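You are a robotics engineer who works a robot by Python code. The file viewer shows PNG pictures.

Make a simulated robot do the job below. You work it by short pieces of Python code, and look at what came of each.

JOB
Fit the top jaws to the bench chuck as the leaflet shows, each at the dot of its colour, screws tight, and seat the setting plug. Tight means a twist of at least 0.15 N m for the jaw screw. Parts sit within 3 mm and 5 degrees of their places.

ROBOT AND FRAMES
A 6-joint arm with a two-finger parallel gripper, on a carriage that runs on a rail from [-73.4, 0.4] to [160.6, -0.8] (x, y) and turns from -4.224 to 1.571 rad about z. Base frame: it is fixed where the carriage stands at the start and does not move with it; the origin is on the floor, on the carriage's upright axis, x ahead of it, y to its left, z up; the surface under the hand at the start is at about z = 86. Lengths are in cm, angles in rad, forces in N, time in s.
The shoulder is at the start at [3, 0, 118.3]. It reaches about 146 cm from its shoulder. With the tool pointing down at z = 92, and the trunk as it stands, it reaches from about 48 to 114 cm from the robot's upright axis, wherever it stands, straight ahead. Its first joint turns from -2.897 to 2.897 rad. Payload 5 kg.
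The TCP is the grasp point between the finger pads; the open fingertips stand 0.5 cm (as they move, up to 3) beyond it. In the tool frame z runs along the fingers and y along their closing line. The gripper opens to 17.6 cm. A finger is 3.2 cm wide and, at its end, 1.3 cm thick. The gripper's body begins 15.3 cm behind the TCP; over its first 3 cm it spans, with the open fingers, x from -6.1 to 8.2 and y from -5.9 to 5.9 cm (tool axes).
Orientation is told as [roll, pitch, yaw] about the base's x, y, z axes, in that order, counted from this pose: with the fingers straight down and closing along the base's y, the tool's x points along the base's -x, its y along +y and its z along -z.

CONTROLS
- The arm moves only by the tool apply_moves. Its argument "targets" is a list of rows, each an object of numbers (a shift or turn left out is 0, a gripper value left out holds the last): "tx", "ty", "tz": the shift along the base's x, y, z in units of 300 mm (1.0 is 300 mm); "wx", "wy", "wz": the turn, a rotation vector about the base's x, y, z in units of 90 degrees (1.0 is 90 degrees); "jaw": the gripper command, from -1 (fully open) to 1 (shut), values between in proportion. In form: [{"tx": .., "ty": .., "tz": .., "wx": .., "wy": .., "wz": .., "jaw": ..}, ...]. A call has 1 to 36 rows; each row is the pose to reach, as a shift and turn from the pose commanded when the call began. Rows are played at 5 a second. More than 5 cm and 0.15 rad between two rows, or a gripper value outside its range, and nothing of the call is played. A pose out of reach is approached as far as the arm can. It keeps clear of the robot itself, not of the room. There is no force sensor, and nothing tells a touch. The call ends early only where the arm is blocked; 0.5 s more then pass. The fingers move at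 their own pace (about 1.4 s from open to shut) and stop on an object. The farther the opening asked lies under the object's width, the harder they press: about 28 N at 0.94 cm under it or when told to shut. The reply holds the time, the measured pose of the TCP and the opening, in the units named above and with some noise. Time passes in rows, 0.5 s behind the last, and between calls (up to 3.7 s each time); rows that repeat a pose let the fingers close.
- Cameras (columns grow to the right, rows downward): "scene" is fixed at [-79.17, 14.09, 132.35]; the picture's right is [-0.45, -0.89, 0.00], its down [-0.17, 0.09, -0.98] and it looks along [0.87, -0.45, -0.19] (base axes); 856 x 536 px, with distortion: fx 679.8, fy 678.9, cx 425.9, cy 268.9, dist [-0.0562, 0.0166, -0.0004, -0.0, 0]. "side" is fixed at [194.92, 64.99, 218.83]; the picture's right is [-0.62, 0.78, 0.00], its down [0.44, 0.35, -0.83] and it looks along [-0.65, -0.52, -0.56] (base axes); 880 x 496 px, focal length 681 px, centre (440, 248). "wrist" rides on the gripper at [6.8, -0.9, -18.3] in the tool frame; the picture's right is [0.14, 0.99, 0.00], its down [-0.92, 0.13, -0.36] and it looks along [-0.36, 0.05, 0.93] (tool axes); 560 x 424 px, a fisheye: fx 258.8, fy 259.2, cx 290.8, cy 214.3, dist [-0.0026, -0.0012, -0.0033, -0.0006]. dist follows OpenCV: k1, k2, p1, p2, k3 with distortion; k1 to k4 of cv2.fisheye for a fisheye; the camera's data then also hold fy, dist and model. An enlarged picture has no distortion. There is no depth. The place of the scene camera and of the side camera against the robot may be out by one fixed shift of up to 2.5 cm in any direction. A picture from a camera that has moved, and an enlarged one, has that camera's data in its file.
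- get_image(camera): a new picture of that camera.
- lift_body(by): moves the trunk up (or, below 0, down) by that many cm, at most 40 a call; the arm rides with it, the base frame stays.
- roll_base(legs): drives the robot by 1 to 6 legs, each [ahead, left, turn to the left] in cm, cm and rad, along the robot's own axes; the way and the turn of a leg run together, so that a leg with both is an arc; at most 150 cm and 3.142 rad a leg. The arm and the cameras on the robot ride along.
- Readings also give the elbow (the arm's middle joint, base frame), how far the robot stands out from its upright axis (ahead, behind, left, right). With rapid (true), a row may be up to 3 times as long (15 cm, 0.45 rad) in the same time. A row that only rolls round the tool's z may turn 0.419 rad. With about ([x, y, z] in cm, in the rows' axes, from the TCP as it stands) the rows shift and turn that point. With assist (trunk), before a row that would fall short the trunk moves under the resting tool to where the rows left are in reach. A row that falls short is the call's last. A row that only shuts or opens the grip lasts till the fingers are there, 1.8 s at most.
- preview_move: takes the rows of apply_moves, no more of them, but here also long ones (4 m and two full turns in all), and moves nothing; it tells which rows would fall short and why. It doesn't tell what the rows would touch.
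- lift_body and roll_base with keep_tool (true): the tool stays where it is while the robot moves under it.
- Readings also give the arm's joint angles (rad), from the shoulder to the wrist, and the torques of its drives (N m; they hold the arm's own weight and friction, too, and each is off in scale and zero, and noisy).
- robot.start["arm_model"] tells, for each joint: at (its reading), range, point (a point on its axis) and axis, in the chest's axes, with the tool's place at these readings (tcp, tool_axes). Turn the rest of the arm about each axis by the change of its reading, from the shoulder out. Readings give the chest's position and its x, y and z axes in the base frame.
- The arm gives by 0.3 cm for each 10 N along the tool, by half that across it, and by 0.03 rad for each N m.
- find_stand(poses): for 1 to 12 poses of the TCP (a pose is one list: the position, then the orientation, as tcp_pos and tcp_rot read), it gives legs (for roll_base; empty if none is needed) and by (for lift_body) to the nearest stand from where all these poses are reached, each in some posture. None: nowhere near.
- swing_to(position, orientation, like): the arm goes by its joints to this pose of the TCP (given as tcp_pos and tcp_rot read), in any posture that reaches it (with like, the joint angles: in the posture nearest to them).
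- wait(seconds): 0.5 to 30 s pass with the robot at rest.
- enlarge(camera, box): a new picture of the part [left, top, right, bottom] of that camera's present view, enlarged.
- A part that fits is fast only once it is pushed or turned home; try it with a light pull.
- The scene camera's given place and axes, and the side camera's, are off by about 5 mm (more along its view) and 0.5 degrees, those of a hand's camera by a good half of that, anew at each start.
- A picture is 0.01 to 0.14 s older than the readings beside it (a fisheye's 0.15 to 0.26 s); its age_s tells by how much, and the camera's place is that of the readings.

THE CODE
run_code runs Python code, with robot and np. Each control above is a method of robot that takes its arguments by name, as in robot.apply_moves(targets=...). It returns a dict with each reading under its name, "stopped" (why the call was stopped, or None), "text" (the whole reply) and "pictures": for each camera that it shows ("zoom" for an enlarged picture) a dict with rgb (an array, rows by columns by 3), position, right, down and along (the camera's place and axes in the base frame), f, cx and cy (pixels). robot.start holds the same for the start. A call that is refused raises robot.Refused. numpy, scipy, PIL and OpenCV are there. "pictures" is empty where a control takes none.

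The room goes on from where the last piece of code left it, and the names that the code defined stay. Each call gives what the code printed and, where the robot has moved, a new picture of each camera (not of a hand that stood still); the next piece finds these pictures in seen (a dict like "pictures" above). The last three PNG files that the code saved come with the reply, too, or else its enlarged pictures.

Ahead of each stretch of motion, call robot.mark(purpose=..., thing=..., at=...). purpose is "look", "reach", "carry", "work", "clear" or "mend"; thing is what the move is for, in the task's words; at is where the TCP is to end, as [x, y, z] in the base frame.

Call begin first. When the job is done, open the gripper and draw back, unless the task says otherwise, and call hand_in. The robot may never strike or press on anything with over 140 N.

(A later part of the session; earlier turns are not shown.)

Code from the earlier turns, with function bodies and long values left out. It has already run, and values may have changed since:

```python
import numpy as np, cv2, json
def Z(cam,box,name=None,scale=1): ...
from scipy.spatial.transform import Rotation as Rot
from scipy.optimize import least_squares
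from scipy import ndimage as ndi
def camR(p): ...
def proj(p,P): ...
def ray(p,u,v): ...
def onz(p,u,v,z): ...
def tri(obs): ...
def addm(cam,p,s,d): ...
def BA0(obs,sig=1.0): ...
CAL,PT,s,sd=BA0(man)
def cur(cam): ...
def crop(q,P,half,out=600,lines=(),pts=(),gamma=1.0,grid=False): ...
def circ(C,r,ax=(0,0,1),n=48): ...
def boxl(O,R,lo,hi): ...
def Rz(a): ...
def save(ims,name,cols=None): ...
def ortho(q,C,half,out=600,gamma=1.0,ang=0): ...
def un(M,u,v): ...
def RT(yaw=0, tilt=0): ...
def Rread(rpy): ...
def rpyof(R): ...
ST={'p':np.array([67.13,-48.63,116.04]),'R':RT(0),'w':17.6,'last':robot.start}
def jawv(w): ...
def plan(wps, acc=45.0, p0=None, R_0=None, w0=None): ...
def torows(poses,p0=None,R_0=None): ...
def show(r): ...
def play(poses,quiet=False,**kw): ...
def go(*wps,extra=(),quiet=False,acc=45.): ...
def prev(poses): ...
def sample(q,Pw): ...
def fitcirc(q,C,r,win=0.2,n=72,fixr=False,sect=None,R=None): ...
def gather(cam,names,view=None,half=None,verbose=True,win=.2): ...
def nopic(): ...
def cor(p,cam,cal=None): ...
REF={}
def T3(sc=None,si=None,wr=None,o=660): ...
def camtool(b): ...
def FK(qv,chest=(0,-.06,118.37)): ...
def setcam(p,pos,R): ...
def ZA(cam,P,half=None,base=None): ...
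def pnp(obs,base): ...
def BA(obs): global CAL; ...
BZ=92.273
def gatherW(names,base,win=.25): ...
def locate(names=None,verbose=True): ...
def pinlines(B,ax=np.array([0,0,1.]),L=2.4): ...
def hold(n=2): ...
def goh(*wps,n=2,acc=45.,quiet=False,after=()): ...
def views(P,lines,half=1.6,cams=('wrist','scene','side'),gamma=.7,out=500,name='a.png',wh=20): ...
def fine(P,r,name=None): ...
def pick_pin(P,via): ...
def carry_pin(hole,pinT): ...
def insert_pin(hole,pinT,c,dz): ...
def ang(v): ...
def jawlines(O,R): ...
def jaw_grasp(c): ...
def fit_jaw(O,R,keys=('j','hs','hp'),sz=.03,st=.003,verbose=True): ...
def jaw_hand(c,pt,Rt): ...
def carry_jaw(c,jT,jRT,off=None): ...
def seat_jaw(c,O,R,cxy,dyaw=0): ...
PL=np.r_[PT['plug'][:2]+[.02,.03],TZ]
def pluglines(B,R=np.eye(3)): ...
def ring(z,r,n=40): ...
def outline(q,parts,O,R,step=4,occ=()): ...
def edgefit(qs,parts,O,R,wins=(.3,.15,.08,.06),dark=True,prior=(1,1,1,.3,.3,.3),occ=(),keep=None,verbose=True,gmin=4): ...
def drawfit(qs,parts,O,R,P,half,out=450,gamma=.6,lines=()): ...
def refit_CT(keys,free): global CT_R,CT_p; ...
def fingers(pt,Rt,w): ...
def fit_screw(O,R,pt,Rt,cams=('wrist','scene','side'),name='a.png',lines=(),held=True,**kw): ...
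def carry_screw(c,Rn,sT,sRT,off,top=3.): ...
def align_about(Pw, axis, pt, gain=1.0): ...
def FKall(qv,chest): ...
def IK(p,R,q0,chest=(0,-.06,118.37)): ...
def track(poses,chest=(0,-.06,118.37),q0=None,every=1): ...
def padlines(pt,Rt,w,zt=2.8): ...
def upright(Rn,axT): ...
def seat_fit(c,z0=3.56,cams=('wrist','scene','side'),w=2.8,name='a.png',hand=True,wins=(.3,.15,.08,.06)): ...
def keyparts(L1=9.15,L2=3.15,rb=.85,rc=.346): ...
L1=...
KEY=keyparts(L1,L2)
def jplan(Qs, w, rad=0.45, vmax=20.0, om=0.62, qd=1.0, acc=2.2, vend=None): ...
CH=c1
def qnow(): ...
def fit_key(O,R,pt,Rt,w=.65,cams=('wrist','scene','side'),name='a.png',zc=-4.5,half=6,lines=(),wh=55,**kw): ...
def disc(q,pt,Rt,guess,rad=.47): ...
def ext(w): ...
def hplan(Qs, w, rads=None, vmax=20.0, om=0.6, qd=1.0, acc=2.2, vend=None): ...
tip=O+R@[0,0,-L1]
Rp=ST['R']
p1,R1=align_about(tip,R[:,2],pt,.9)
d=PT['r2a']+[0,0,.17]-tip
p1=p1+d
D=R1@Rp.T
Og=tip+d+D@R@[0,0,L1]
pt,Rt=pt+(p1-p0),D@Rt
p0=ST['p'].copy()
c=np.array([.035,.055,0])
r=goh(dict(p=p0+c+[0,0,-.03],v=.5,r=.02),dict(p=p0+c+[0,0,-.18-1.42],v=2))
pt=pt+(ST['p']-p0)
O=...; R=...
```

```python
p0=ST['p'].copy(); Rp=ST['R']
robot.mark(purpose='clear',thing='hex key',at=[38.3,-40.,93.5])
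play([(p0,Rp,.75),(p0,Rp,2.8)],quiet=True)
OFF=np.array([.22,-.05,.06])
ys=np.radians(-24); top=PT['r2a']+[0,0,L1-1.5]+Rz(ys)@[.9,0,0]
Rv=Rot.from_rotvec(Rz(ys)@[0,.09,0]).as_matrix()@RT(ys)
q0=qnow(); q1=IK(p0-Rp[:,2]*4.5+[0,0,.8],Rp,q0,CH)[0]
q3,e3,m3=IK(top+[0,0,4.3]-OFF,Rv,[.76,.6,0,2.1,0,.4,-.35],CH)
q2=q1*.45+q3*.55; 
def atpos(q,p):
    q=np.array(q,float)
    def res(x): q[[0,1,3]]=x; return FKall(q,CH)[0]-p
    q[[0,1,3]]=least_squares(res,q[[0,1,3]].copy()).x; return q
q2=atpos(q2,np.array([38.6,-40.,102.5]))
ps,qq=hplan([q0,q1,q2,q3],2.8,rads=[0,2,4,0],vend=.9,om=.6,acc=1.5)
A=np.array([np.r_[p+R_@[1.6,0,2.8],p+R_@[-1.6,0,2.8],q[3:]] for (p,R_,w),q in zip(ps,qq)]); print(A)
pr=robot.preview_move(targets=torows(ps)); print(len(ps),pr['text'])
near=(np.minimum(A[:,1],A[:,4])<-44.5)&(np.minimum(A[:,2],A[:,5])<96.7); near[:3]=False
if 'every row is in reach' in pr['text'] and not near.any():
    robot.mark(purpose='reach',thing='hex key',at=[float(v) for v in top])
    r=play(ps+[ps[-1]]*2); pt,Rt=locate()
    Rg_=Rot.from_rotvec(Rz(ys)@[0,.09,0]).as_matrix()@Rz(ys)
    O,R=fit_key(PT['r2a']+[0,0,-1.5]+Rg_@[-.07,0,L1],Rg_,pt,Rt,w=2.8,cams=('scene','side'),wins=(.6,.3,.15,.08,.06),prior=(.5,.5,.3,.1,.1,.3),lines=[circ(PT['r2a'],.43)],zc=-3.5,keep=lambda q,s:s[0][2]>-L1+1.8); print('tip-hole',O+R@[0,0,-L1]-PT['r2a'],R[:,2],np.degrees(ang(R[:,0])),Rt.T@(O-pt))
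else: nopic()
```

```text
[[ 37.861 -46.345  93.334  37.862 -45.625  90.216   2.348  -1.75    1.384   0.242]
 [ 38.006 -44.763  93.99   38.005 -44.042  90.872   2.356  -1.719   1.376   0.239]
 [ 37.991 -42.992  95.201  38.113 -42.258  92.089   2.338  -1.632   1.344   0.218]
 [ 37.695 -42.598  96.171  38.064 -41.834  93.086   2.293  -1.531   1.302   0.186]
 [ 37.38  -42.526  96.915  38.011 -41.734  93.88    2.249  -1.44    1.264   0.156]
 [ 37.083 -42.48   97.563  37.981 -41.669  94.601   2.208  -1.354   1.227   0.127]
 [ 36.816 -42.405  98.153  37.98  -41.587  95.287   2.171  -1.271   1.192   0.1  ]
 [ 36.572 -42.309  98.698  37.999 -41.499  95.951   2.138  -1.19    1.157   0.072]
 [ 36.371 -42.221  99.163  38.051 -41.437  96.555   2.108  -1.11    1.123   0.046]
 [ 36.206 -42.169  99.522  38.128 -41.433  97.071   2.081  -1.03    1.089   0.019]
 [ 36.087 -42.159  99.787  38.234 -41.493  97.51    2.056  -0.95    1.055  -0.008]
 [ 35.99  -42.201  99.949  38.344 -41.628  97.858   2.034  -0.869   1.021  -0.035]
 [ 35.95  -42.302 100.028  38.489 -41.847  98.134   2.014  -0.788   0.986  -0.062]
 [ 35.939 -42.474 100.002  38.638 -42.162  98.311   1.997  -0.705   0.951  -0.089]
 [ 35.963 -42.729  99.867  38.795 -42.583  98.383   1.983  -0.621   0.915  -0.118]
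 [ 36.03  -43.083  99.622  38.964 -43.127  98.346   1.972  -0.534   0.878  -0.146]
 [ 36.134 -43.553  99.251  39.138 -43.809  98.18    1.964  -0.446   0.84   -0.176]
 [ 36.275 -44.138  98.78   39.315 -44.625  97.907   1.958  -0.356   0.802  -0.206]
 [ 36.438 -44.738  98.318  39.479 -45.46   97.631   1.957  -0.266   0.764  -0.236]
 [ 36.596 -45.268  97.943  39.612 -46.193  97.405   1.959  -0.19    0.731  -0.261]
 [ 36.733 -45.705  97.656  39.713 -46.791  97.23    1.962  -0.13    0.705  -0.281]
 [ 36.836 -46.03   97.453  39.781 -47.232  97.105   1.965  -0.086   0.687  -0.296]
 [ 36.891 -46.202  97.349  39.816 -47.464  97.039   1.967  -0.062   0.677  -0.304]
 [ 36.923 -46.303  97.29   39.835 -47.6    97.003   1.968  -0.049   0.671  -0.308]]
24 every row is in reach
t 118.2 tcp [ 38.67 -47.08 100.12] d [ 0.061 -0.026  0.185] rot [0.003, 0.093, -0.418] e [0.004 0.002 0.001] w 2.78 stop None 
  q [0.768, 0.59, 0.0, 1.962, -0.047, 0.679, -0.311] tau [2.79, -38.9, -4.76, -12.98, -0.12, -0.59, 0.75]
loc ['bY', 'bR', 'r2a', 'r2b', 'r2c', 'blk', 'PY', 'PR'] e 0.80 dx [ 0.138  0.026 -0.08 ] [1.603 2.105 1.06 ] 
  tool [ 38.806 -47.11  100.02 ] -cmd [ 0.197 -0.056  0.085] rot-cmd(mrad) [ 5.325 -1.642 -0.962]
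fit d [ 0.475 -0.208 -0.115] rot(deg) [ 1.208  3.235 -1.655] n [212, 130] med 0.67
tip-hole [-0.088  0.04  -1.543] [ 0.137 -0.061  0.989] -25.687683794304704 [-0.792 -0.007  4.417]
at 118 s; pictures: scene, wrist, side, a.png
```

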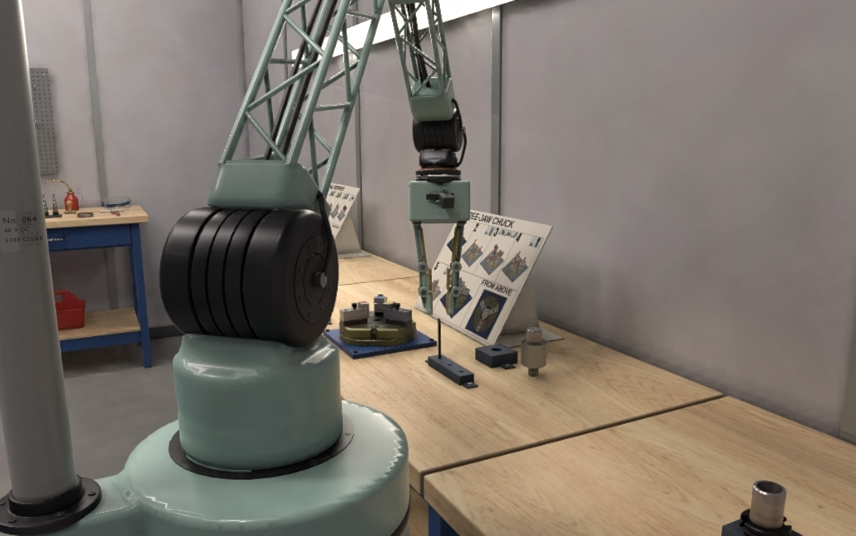

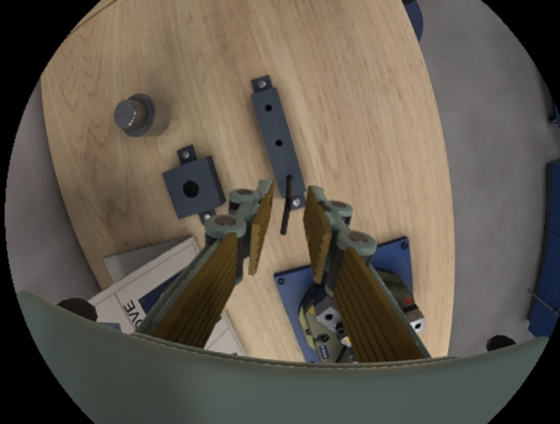

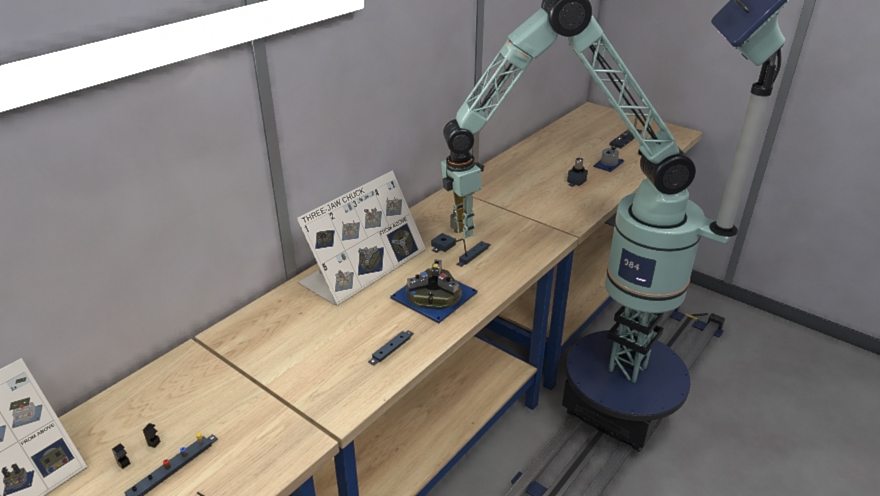

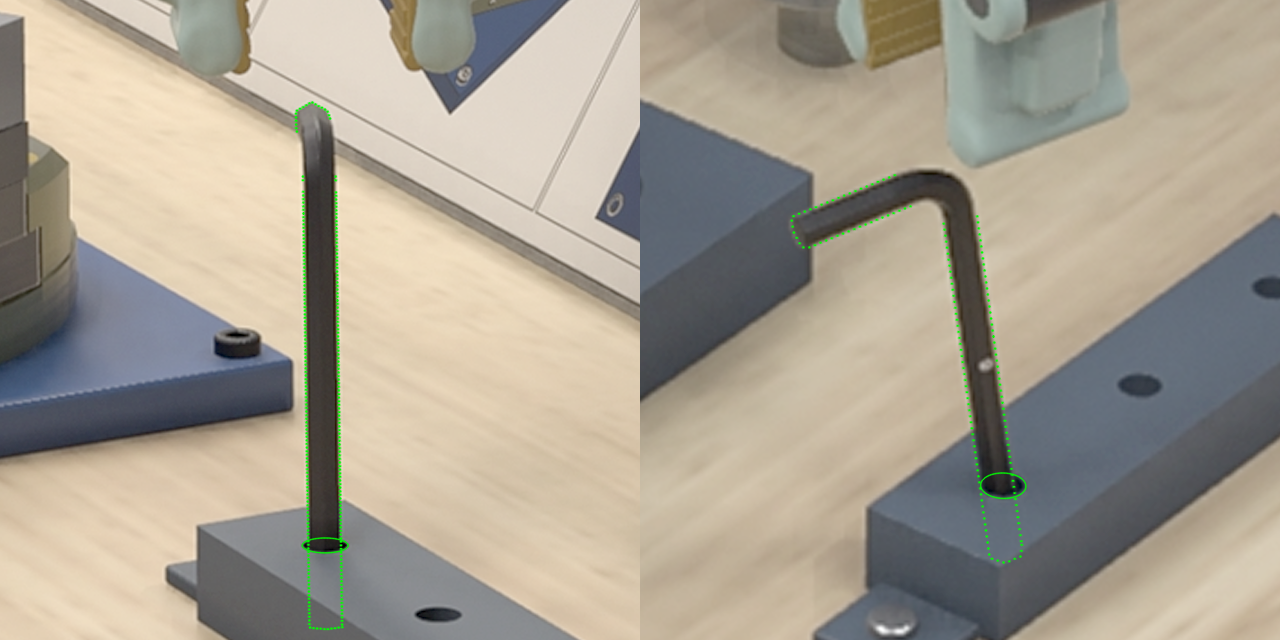

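```python
O,R=fit_key(O,R,pt,Rt,w=2.8,name=None,wins=(.12,.08,.06),prior=(.2,.2,.2,.05,.05,.1),zc=-3.,wh=45,keep=lambda q,s:s[0][2]>-L1+1.8); print(O,R[:,2],np.degrees(ang(R[:,0])))
REF['plugw3']=ZA('wrist',PL+[0,0,6],half=45)
KRACK=(O.copy(),R.copy())
Rd=R@np.diag([-1.,1,-1]); pd=O-Rd@[0,0,-.6]
bias=Rt@ST['R'].T; off=pt-ST['p']; Rc_=bias.T@Rd
ps=plan([dict(p=pd-off-Rd[:,2]*3.6,R=Rc_,v=5,r=.8,om=.3),dict(p=pd-off,v=6)])
r=play(ps+[(ps[-1][0],ps[-1][1],0.)]*3); pt,Rt=locate()
O,R=fit_key(O,R,pt,Rt,w=.55,wins=(.2,.12,.08,.06),prior=(.2,.2,.2,.05,.05,.03),zc=-4.,wh=40,keep=lambda q,s:s[0][2]>-L1+1.8); kT=Rt.T@(O-pt); kRT=Rt.T@R; print(kT,kT+kRT@[0,0,-L1],kRT)
```

```text
fit d [ 0.015 -0.018  0.014] rot(deg) [0.222 0.234 0.147] n [142, 208, 130] med 0.70
[ 39.184 -47.27   95.563] [ 0.141 -0.064  0.988] -25.524955634826746
t 120.9 tcp [ 38.92 -47.2   94.9 ] d [ 0.018 -0.024  0.014] rot [-0.003, 0.157, -0.443] e [ 0.006 -0.     0.002] w 0.6 stop None 
  q [0.756, 0.677, 0.0, 1.934, -0.082, 0.682, -0.244] tau [2.64, -42.2, -4.48, -9.34, -0.02, -0.14, 0.68]
loc ['bR', 'r2a', 'r2b', 'r2c', 'blk'] e 0.62 dx [-0.009  0.191  0.004] [1.131 3.319 0.488] 
  tool [ 39.01  -47.166  94.968] -cmd [0.108 0.009 0.082] rot-cmd(mrad) [ 4.166 -4.907  1.587]
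fit d [-0.082  0.048 -0.034] rot(deg) [-0.622 -0.794 -0.553] n [13, 107, 49] med 0.58
[-0.02  -0.013 -0.571] [-0.145 -0.034  8.563] [[-1.    -0.013  0.014]
 [-0.013  1.     0.002]
 [-0.014  0.002 -1.   ]]
at 121 s; pictures: scene, wrist, side, a.png
```

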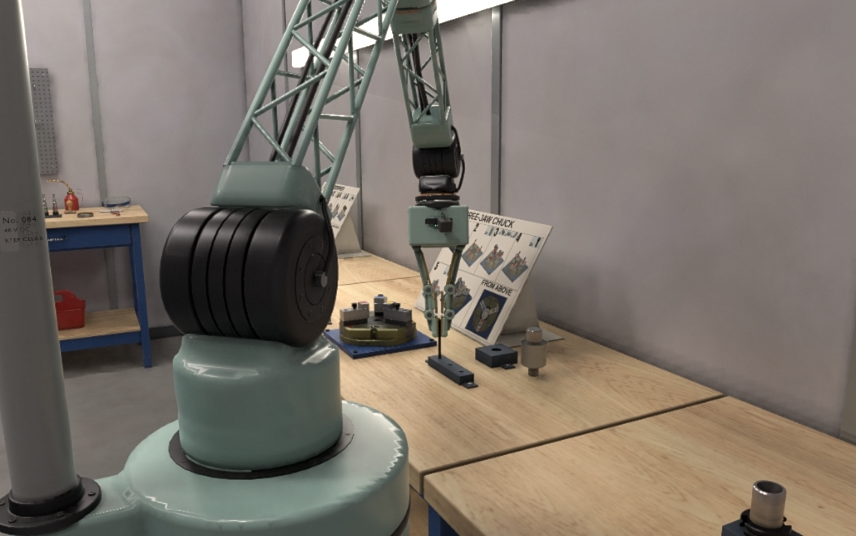

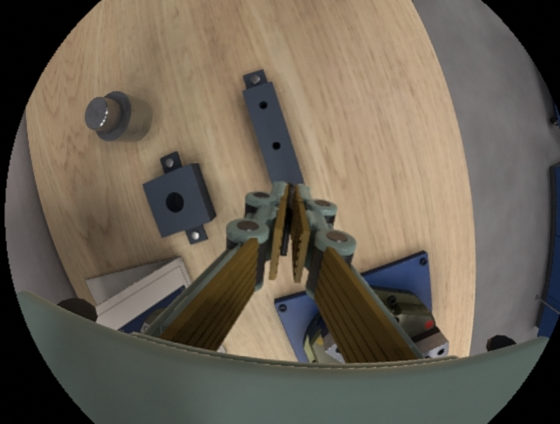

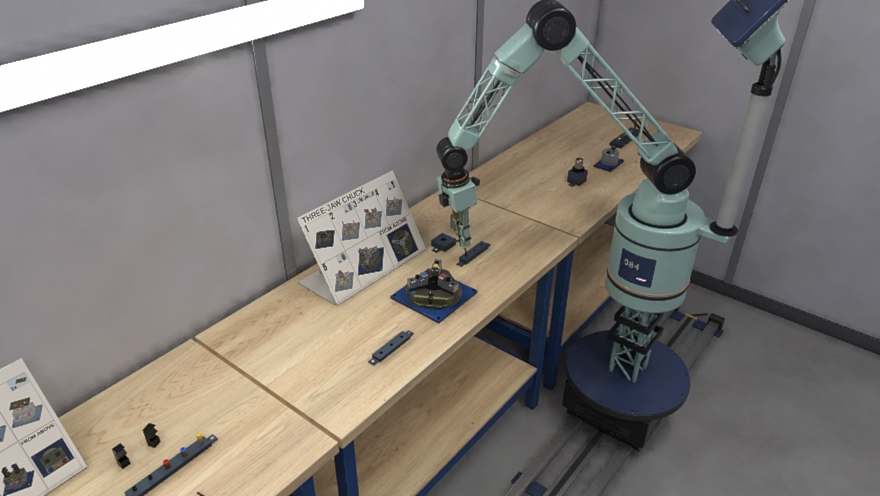

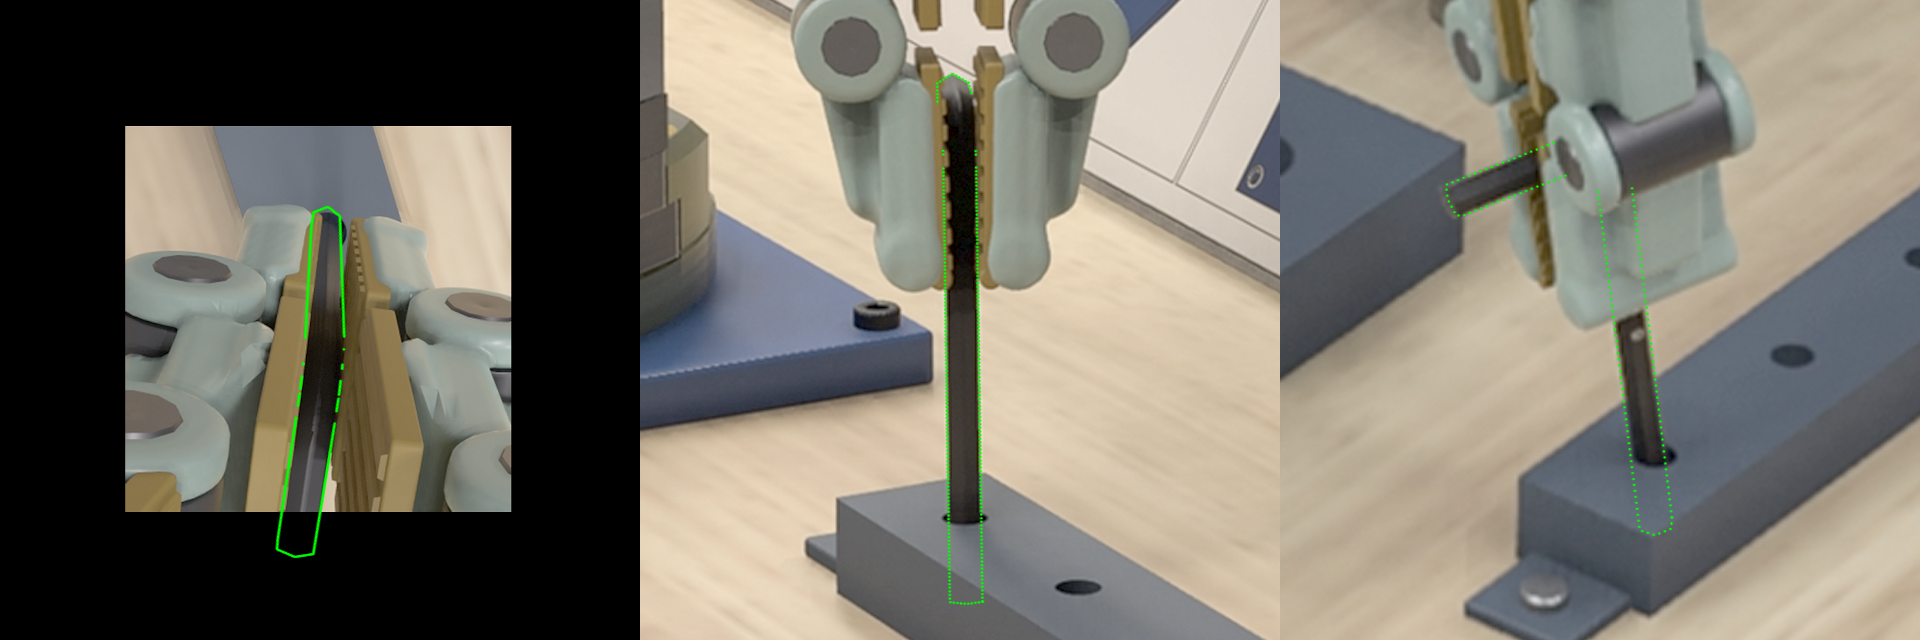

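```python
HEX={'Y':np.radians(42.),'R':np.radians(30.7)}; HZ={c:BZ+3.5 for c in'RBY'}
BIAS=Rot.from_rotvec([.004,-.002,.001]).as_matrix(); OFF=np.array([.2,-.02,.06])
def keypose(tipW,yaw):   # command pose that stands the key upright with its tip at tipW and its short leg at yaw
    Rt_=Rz(yaw)@kRT.T; return np.array(tipW)-Rt_@(kT+kRT@[0,0,-L1])-OFF, BIAS.T@Rt_
tip=O+R@[0,0,-L1]; y0=ang(R[:,0]); ya=np.radians(102)
pa,Ra=keypose(np.r_[PT['r2a'][:2],tip[2]+1.0],y0); pa=pa+(OFF-(pt-ST['p']))*[1,1,0]
pb,Rb=keypose(np.r_[PT['r2a'][:2],98.5],y0+.25)
pc,Rc_=keypose(np.r_[PT['sY'][:2],98.5],ya); pd,_=keypose(np.r_[PT['sY'][:2],HZ['Y']+.3],ya)
ps=plan([dict(p=pa,R=Ra,v=3,om=.3,r=.3),dict(p=pa+[0,0,1.5],v=8,r=.7),dict(p=pb,R=Rb,r=3.5,v=16),dict(p=pc,R=Rc_,r=2,om=.72),dict(p=pd,v=5)])
T=track(ps,CH); print(len(ps),T[:,-1].min(),T[-1]); print(np.array([p+OFF+BIAS@R_@(kT+kRT@[0,0,-L1]) for p,R_,w in ps])[::2])
robot.mark(purpose='carry',thing='hex key',at=[float(v) for v in pd-[0,0,.8]])
r=play(ps+[ps[-1]]*2)
FEAT=['bY','bR','bB','r1a','r1b','r1c','r2a','r2b','r2c','blk','JB','JY','PB','PY','JR','PR']
pt,Rt=locate()
def key_vs(c,pt,Rt,name='a.png',cams=('scene','side'),cut=.0,**kw):
    O=pt+Rt@kT; R=Rt@kRT; P=O+R@[0,0,-5.5]; qs=[ZA(k,P) for k in cams]
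    O,R=edgefit(qs,KEY,O,R,occ=fingers(pt,Rt,.55),wins=(.2,.12,.08,.06),prior=(.15,.15,.15,.02,.02,.03),keep=lambda q,s:s[0][2]>-L1+cut-.01)
    H=np.r_[PT['s'+c][:2],HZ[c]]; t=O+R@[0,0,-L1]
    if name:
        qs2=[ZA('wrist',H,half=20)]+qs
        save(drawfit(qs2,KEY,O,R,H+[0,0,.4],1.5,out=520,gamma=.5,lines=[circ(H,.62),circ(H,.375)]),name)
    print('tip-head',t-H,'axis',R[:,2],'yaw',np.degrees(ang(R[:,0])),'tip in tool',Rt.T@(t-pt),'pred tip-head',pt+Rt@(kT+kRT@[0,0,-L1])-H)
    return O,R
O,R=key_vs('Y',pt,Rt)
```

```text
23 0.5100054007592827 [ 0.611  0.633  0.     1.723 -0.022  0.776 -2.387  0.     0.615]
[[ 38.037 -46.756  86.748]
 [ 38.099 -46.767  87.781]
 [ 38.064 -46.756  92.657]
 [ 38.77  -46.694  97.492]
 [ 40.932 -46.554  98.474]
 [ 43.376 -46.399  98.5  ]
 [ 45.844 -46.242  98.5  ]
 [ 48.309 -46.086  98.5  ]
 [ 50.773 -45.932  98.5  ]
 [ 53.234 -45.778  98.5  ]
 [ 55.616 -45.632  97.84 ]
 [ 55.754 -45.623  96.073]]
t 126.0 tcp [ 55.56 -45.61 104.58] d [0.014 0.024 0.002] rot [0.001, 0.015, 1.79] e [ 0.003 -0.004 -0.002] w 0.6 stop None 
  q [0.613, 0.632, 0.0, 1.724, -0.014, 0.771, -2.391] tau [6.07, -42.29, -4.7, -15.31, 0.22, -0.67, 0.86]
loc ['bY', 'r1a', 'r1b', 'r1c', 'r2a', 'r2b', 'r2c', 'blk', 'JY', 'PB', 'PY', 'PR'] e 0.61 dx [-0.134 -0.031 -0.069] [-5.701 -0.833 -1.908] 
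  tool [ 55.705 -45.69  104.634] -cmd [ 0.159 -0.056  0.056] rot-cmd(mrad) [-2.031 -1.234 -4.609]
fit d [-0.074  0.097  0.011] rot(deg) [-1.257 -0.701 -2.951] n [156, 84] med 0.39
tip-head [-0.018 -0.193  0.31 ] axis [-0.011  0.028  1.   ] yaw 98.71949946916645 tip in tool [-0.035 -0.04   8.551] pred tip-head [-0.048 -0.087  0.296]
at 126 s; pictures: scene, wrist, side, a.png
```

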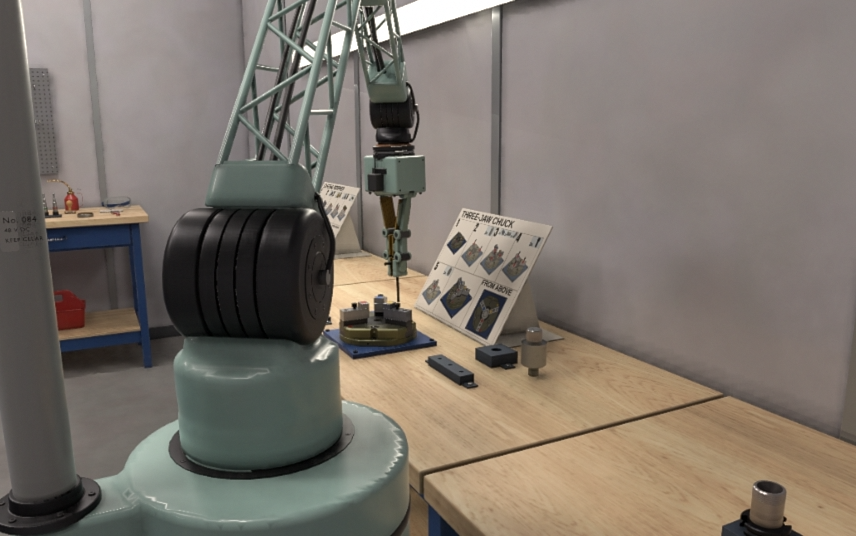

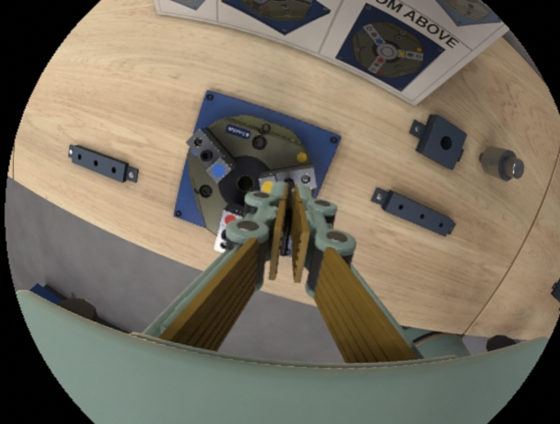

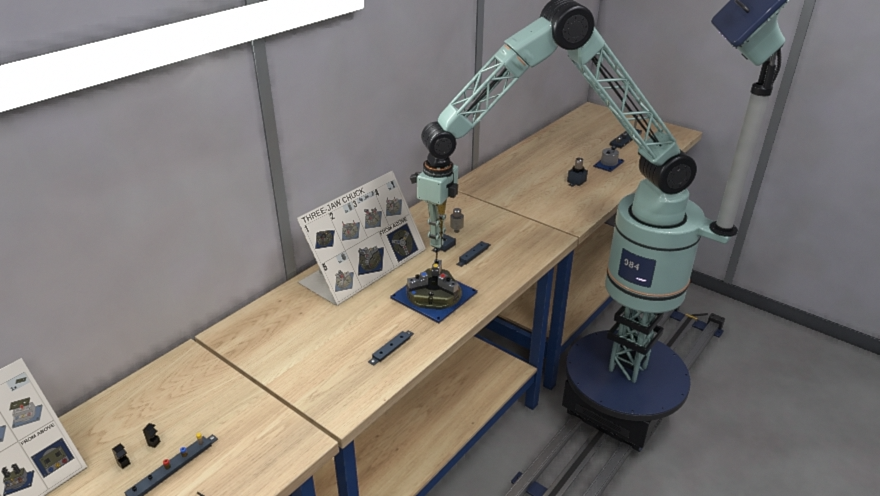

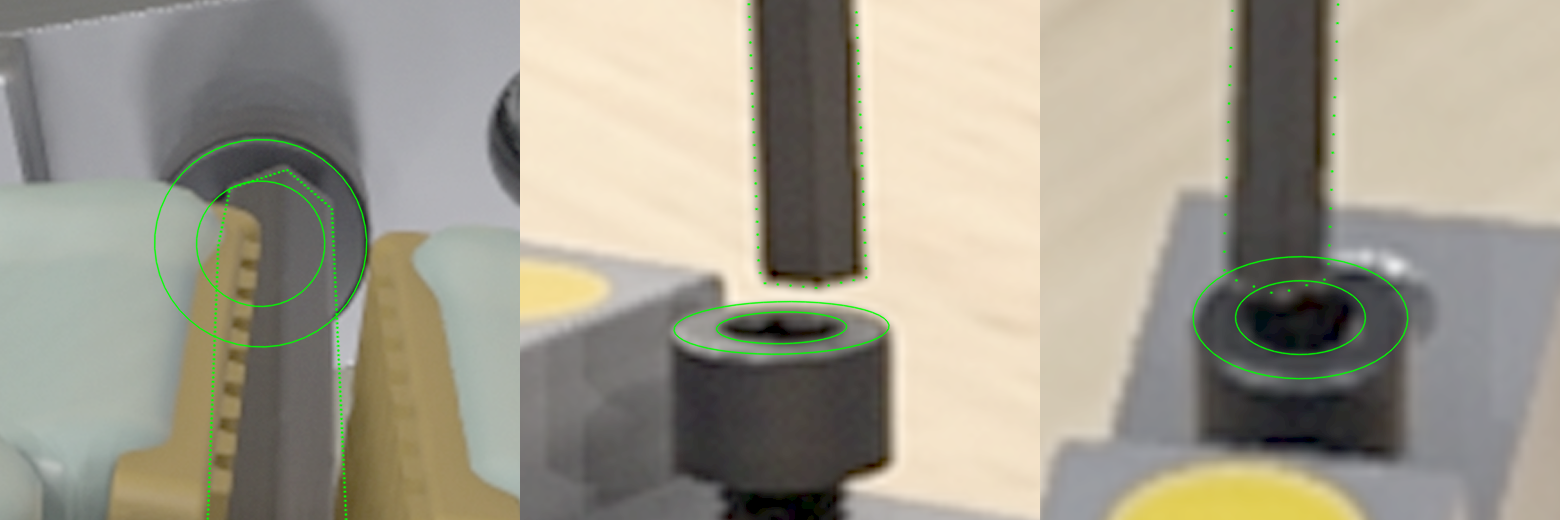

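```python
def fingers(pt,Rt,w):
    L=[]; e=ext(w)+.03
    for sg in(1,-1):
        L.append(pt+np.array([[x,sg*y,z] for x in(-1.62,1.62) for y in(w/2,w/2+1.35) for z in(e,-2)])@Rt.T)
        L.append(pt+np.array([[x,sg*y,z] for x in(-1.85,1.85) for y in(w/2,w/2+2.7) for z in(e-2.9,-8)])@Rt.T)
    return L
def refit_key(pt,Rt,cut=0.,cams=('wrist','scene','side'),name=None,H=None):
    # fit in the tool's frame, where the pads hold y, roll and yaw
    qs=[]
    for k in cams:
        q=ZA(k,pt+Rt@[0,0,7.5 if k=='wrist' else 4.],half=20 if k=='wrist' else None); t=dict(q); t['position']=Rt.T@(q['position']-pt)
        t['right'],t['down'],t['along']=camR(q)@Rt; qs.append(t)
    a=np.arctan2(kRT[0,2],-kRT[2,2]); R_=Rot.from_rotvec([0,-a,0]).as_matrix()@np.diag([-1.,1,-1])
    O_,R_=edgefit(qs,KEY,kT,R_,occ=fingers(np.zeros(3),np.eye(3),.55),wins=(.2,.12,.08,.05),prior=(.3,.04,.3,.006,.05,.003),keep=lambda q,s:s[0][2]>-L1+cut-.01)
    if name: save(drawfit(qs,KEY,O_,R_,O_+R_@[0,0,-L1+1.5],2.5,out=560,gamma=.5),name)
    return O_,R_
kT,kRT=Rt.T@(O-pt),Rt.T@R
kT,kRT=refit_key(pt,Rt,name='a.png'); print(kT,kT+kRT@[0,0,-L1],kRT); print('tip-head',pt+Rt@(kT+kRT@[0,0,-L1])-np.r_[PT['sY'][:2],HZ['Y']],(Rt@kRT)[:,2],np.degrees(ang((Rt@kRT)[:,0])))
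def hexfit(c,z=None,name=None):
    P=np.r_[PT['s'+c][:2],HZ[c] if z is None else z]; q=ZA('wrist',P,half=18)
    f=fitcirc(q,P,.372,win=.06); C=f[0]; best=[]
    for a in np.radians(np.arange(0,60,.5)):
        n=a+np.pi/6+np.arange(6)*np.pi/3; N=np.c_[np.cos(n),np.sin(n),0*n]; Tn=np.c_[-np.sin(n),np.cos(n),0*n]; s=np.linspace(-.14,.14,9)
        B=C-[0,0,.035]+N[:,None]*.304+Tn[:,None]*s[None,:,None]
        v1,_=sample(q,B+N[:,None]*.014); v0,_=sample(q,B-N[:,None]*.014); best.append(np.sqrt(np.abs((v1-v0).mean(2).mean(1))).sum())
    a=np.argmax(ndi.gaussian_filter1d(best,2,mode='wrap'))*.5
    im=ortho(q,C,.8,400,gamma=.4); t=np.radians(a)+np.arange(7)*np.pi/3
    for x,y in zip(np.cos(t),np.sin(t)): cv2.circle(im,(int(200+x*.42*250),int(200-y*.42*250)),2,(0,255,0),-1)
    print(c,'hex',a,'centre off',C-P,'r %.3f'%f[1]); return np.radians(a),im
HEX['B'],im=hexfit('B'); save([im],'b.png')
```

```text
fit d [ 0.002 -0.007 -0.001] rot(deg) [ 0.515 -0.023  3.675] n [11, 167, 91] med 0.44
[-0.129  0.032 -0.585] [-0.035 -0.044  8.55 ] [[-0.998 -0.064 -0.01 ]
 [-0.064  0.998  0.008]
 [ 0.01   0.009 -1.   ]]
tip-head [-0.015 -0.193  0.312] [-0.01   0.028  1.   ] 98.73128710867313
B hex 29.0 centre off [-0.005 -0.005  0.   ] r 0.375
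at 126 s; pictures: a.png, b.png
```

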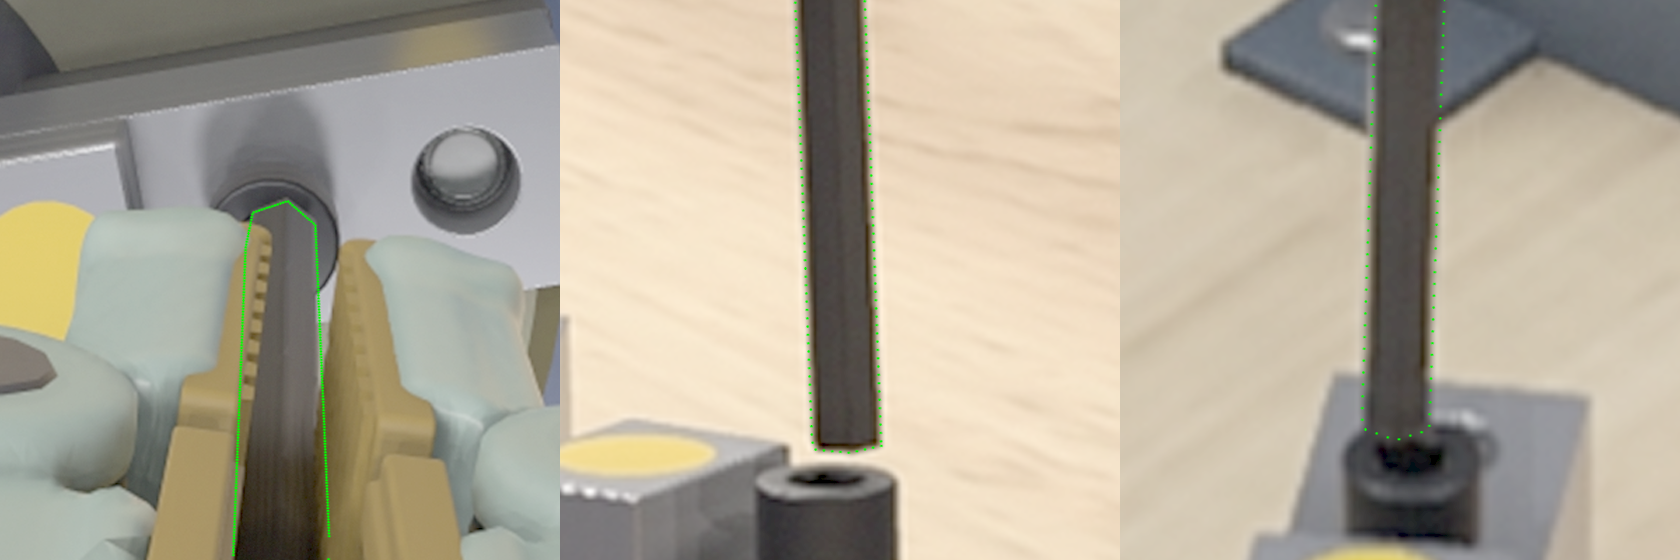

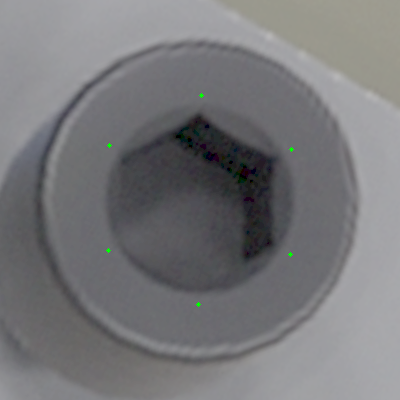

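```python
a=np.arctan2(kRT[0,2],-kRT[2,2]); Rfl=Rot.from_rotvec([0,-a,0]).as_matrix()@np.diag([-1.,1,-1]); kfl=np.array([kT[0],-.02,kT[2]])
P=pt+Rt@[-1.5,0,-.6]; qs=[ZA(k,P,half=30 if k=='wrist' else None) for k in('wrist','scene','side')]
save(drawfit(qs,KEY,pt+Rt@kT,Rt@kRT,P,2.8,out=560,gamma=.5)+drawfit(qs,KEY,pt+Rt@kfl,Rt@Rfl,P,2.8,out=560,gamma=.5),'a.png',3)
```

```text
at 126 s; pictures: a.png
```

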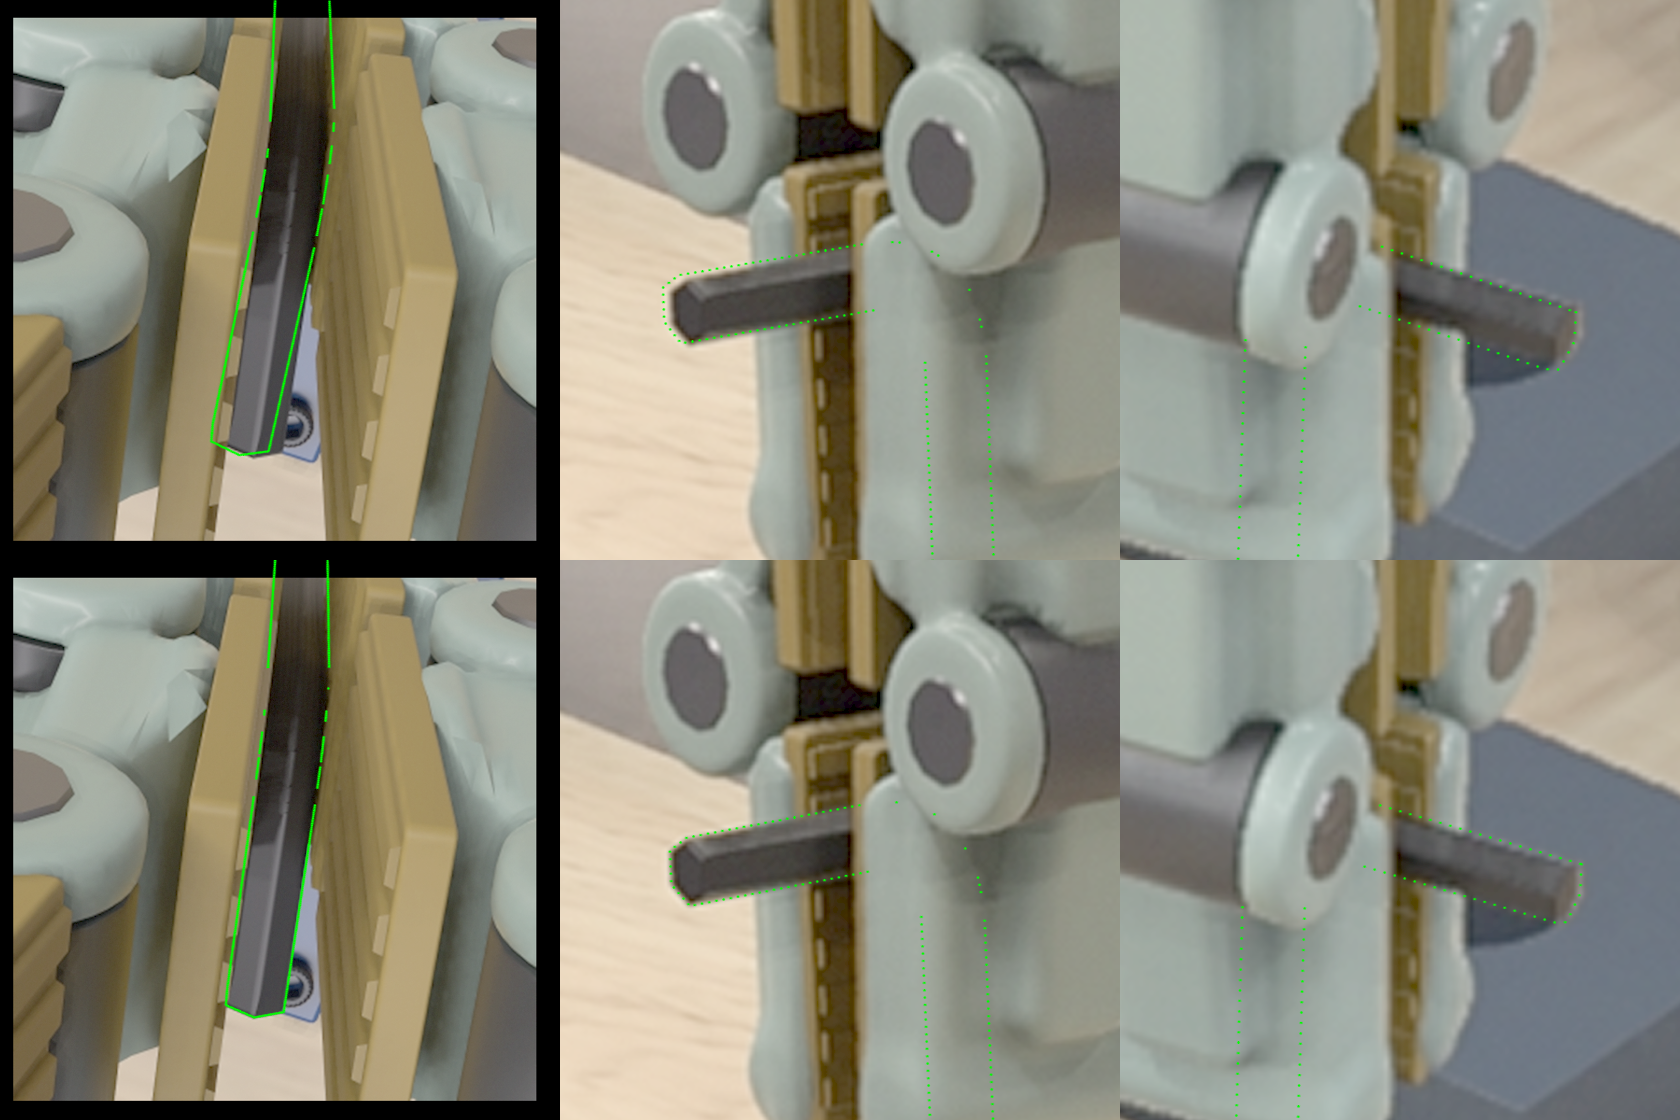

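```python
tipT=np.array([-.035,-.04,8.55]); kRT=Rfl.copy(); kT=tipT-kRT@[0,0,-L1]
tip=pt+Rt@tipT; H=np.r_[PT['sY'][:2],HZ['Y']]
p1,R1=align_about(tip,-Rt[:,2],pt,1.); p1=p1+(H+[0,0,.1]-tip)
r=goh(dict(p=p1,R=R1,v=1.5,om=.1))
pt,Rt=locate(); print('tool z',Rt[:,2],'yaw',np.degrees(ang(-Rt[:,0])))
def key_vs(c,pt,Rt,name='a.png',cams=('scene','side'),cut=.0):
    O=pt+Rt@kT; R=Rt@kRT; P=O+R@[0,0,-6.5]; qs=[ZA(k,P) for k in cams]
    O2,_=edgefit(qs,KEY,O,R,occ=fingers(pt,Rt,.55),wins=(.15,.08,.06),prior=(.15,.15,.1,1e-3,1e-3,1e-5),keep=lambda q,s:-L1+3>s[0][2]>-L1+cut-.01,verbose=False)
    H=np.r_[PT['s'+c][:2],HZ[c]]; t=O2+R@[0,0,-L1]
    if name: save(drawfit([ZA('wrist',H,half=20)]+qs,KEY,O,R,H+[0,0,.3],1.3,out=520,gamma=.5,lines=[circ(H,.62),circ(H,.375)]),name)
    print('tip-head: fixed cams',t-H,'wrist',pt+Rt@tipT-H)
    return t-H,pt+Rt@tipT-H
e1,e2=key_vs('Y',pt,Rt)
```

```text
t 126.9 tcp [ 55.52 -45.7  104.53] d [-0.043 -0.089  0.163] rot [0.004, 0.0, 1.79] e [-0.003  0.003 -0.002] w 0.6 stop None 
  q [0.616, 0.639, 0.0, 1.716, -0.005, 0.787, -2.402] tau [3.34, -41.82, -4.41, -16.38, 0.36, -0.54, 0.91]
loc ['bY', 'bB', 'r1a', 'r1b', 'r1c', 'r2a', 'r2b', 'r2c', 'blk', 'JB', 'JY', 'PB', 'PY', 'JR', 'PR'] e 0.36 dx [-0.079 -0.091  0.026] [0.869 2.536 2.144] 
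  tool [ 55.671 -45.695 104.441] -cmd [ 0.108 -0.085  0.074] rot-cmd(mrad) [-2.964  4.302 -2.88 ]
tool z [-0.005 -0.001 -1.   ] yaw 102.50813437997817
tip-head: fixed cams [-0.107 -0.077  0.006] wrist [-0.097 -0.037  0.118]
at 127 s; pictures: scene, wrist, side, a.png
```

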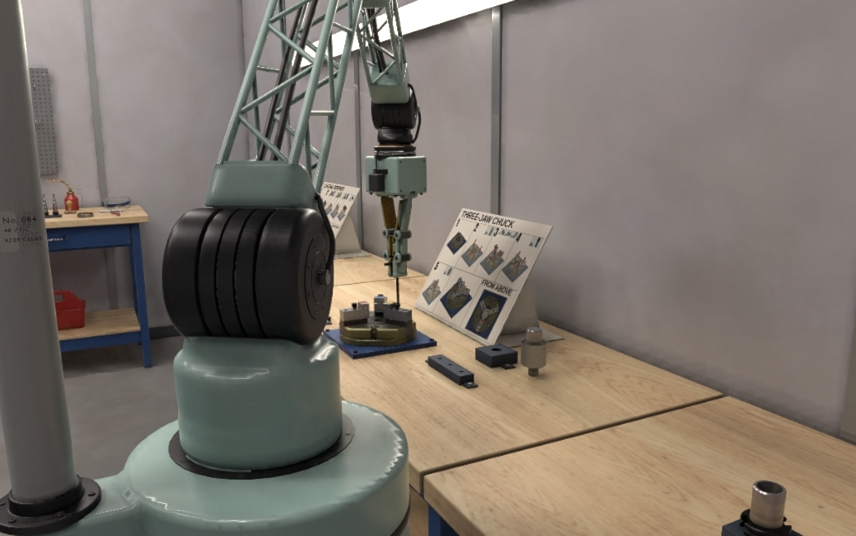

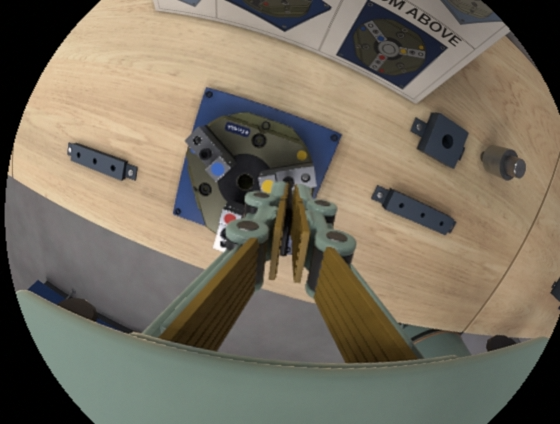

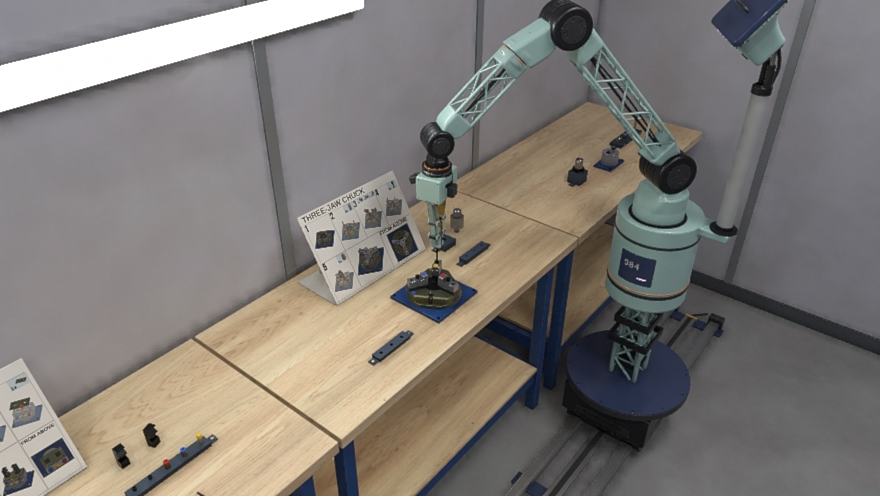

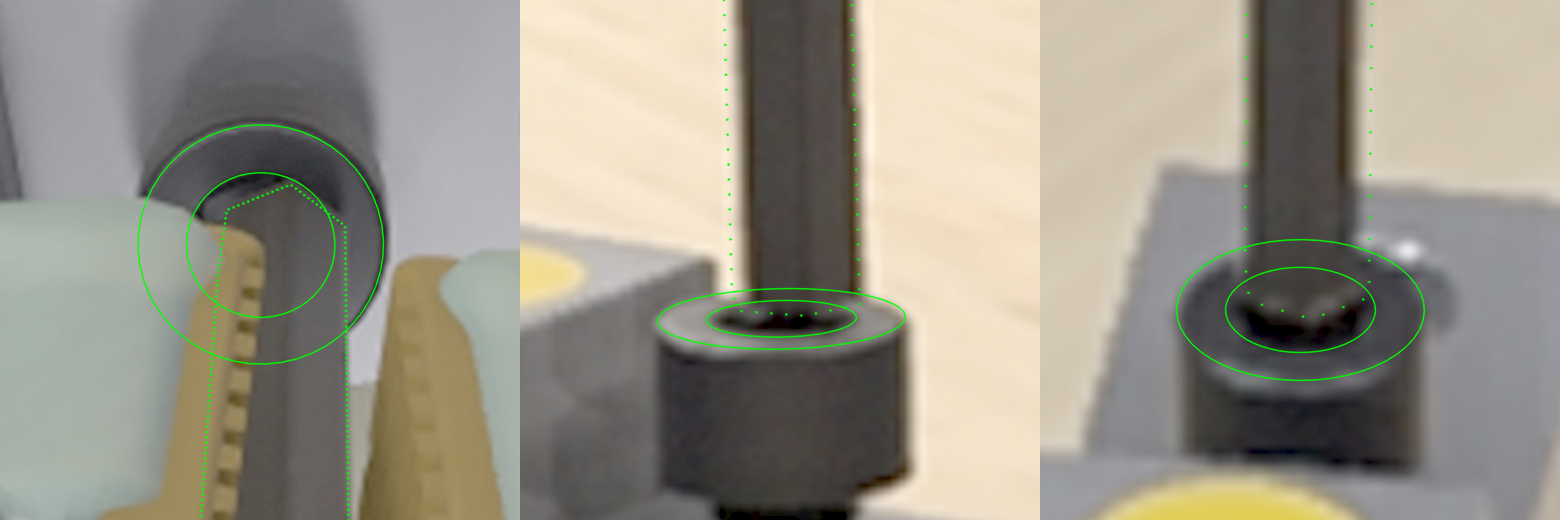

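```python
p1=ST['p']+[.10,.065,0]
robot.mark(purpose='work',thing='jaw screw',at=[float(v) for v in p1-[0,0,.5]])
Rn=Rz(np.radians(-.4))@ST['R']
r=play([(p1,Rn,0.),(p1,Rn,0.),(p1-[0,0,.1],Rn,0.),(p1-[0,0,.25],Rn,0.),(p1-[0,0,.4],Rn,0.)]+[(p1-[0,0,.4],Rn,0.)]*2)
pt,Rt=locate(); print('tool z',Rt[:,2],'yaw',np.degrees(ang(-Rt[:,0])))
e1,e2=key_vs('Y',pt,Rt,cut=.8)
```

```text
t 128.4 tcp [ 55.63 -45.45 104.02] d [-0.033  0.096  0.053] rot [0.004, 0.0, 1.79] e [-0.003  0.003  0.005] w 0.6 stop None 
  q [0.614, 0.644, 0.0, 1.716, -0.005, 0.784, -2.398] tau [2.05, -43.7, -5.79, -18.0, 0.4, -0.66, 0.71]
loc ['bY', 'bB', 'r1a', 'r1b', 'r1c', 'r2a', 'r2b', 'r2c', 'blk', 'JB', 'JY', 'PB', 'PY', 'JR', 'PR'] e 0.68 dx [-0.015 -0.243 -0.131] [1.208 2.357 0.921] 
  tool [ 55.796 -45.644 104.037] -cmd [ 0.133 -0.098  0.07 ] rot-cmd(mrad) [-2.862  5.655  3.354]
tool z [-0.007 -0.001 -1.   ] yaw 102.46518276176191
tip-head: fixed cams [ 0.007 -0.005 -0.286] wrist [ 0.016  0.015 -0.286]
at 128 s; pictures: scene, wrist, side, a.png
```

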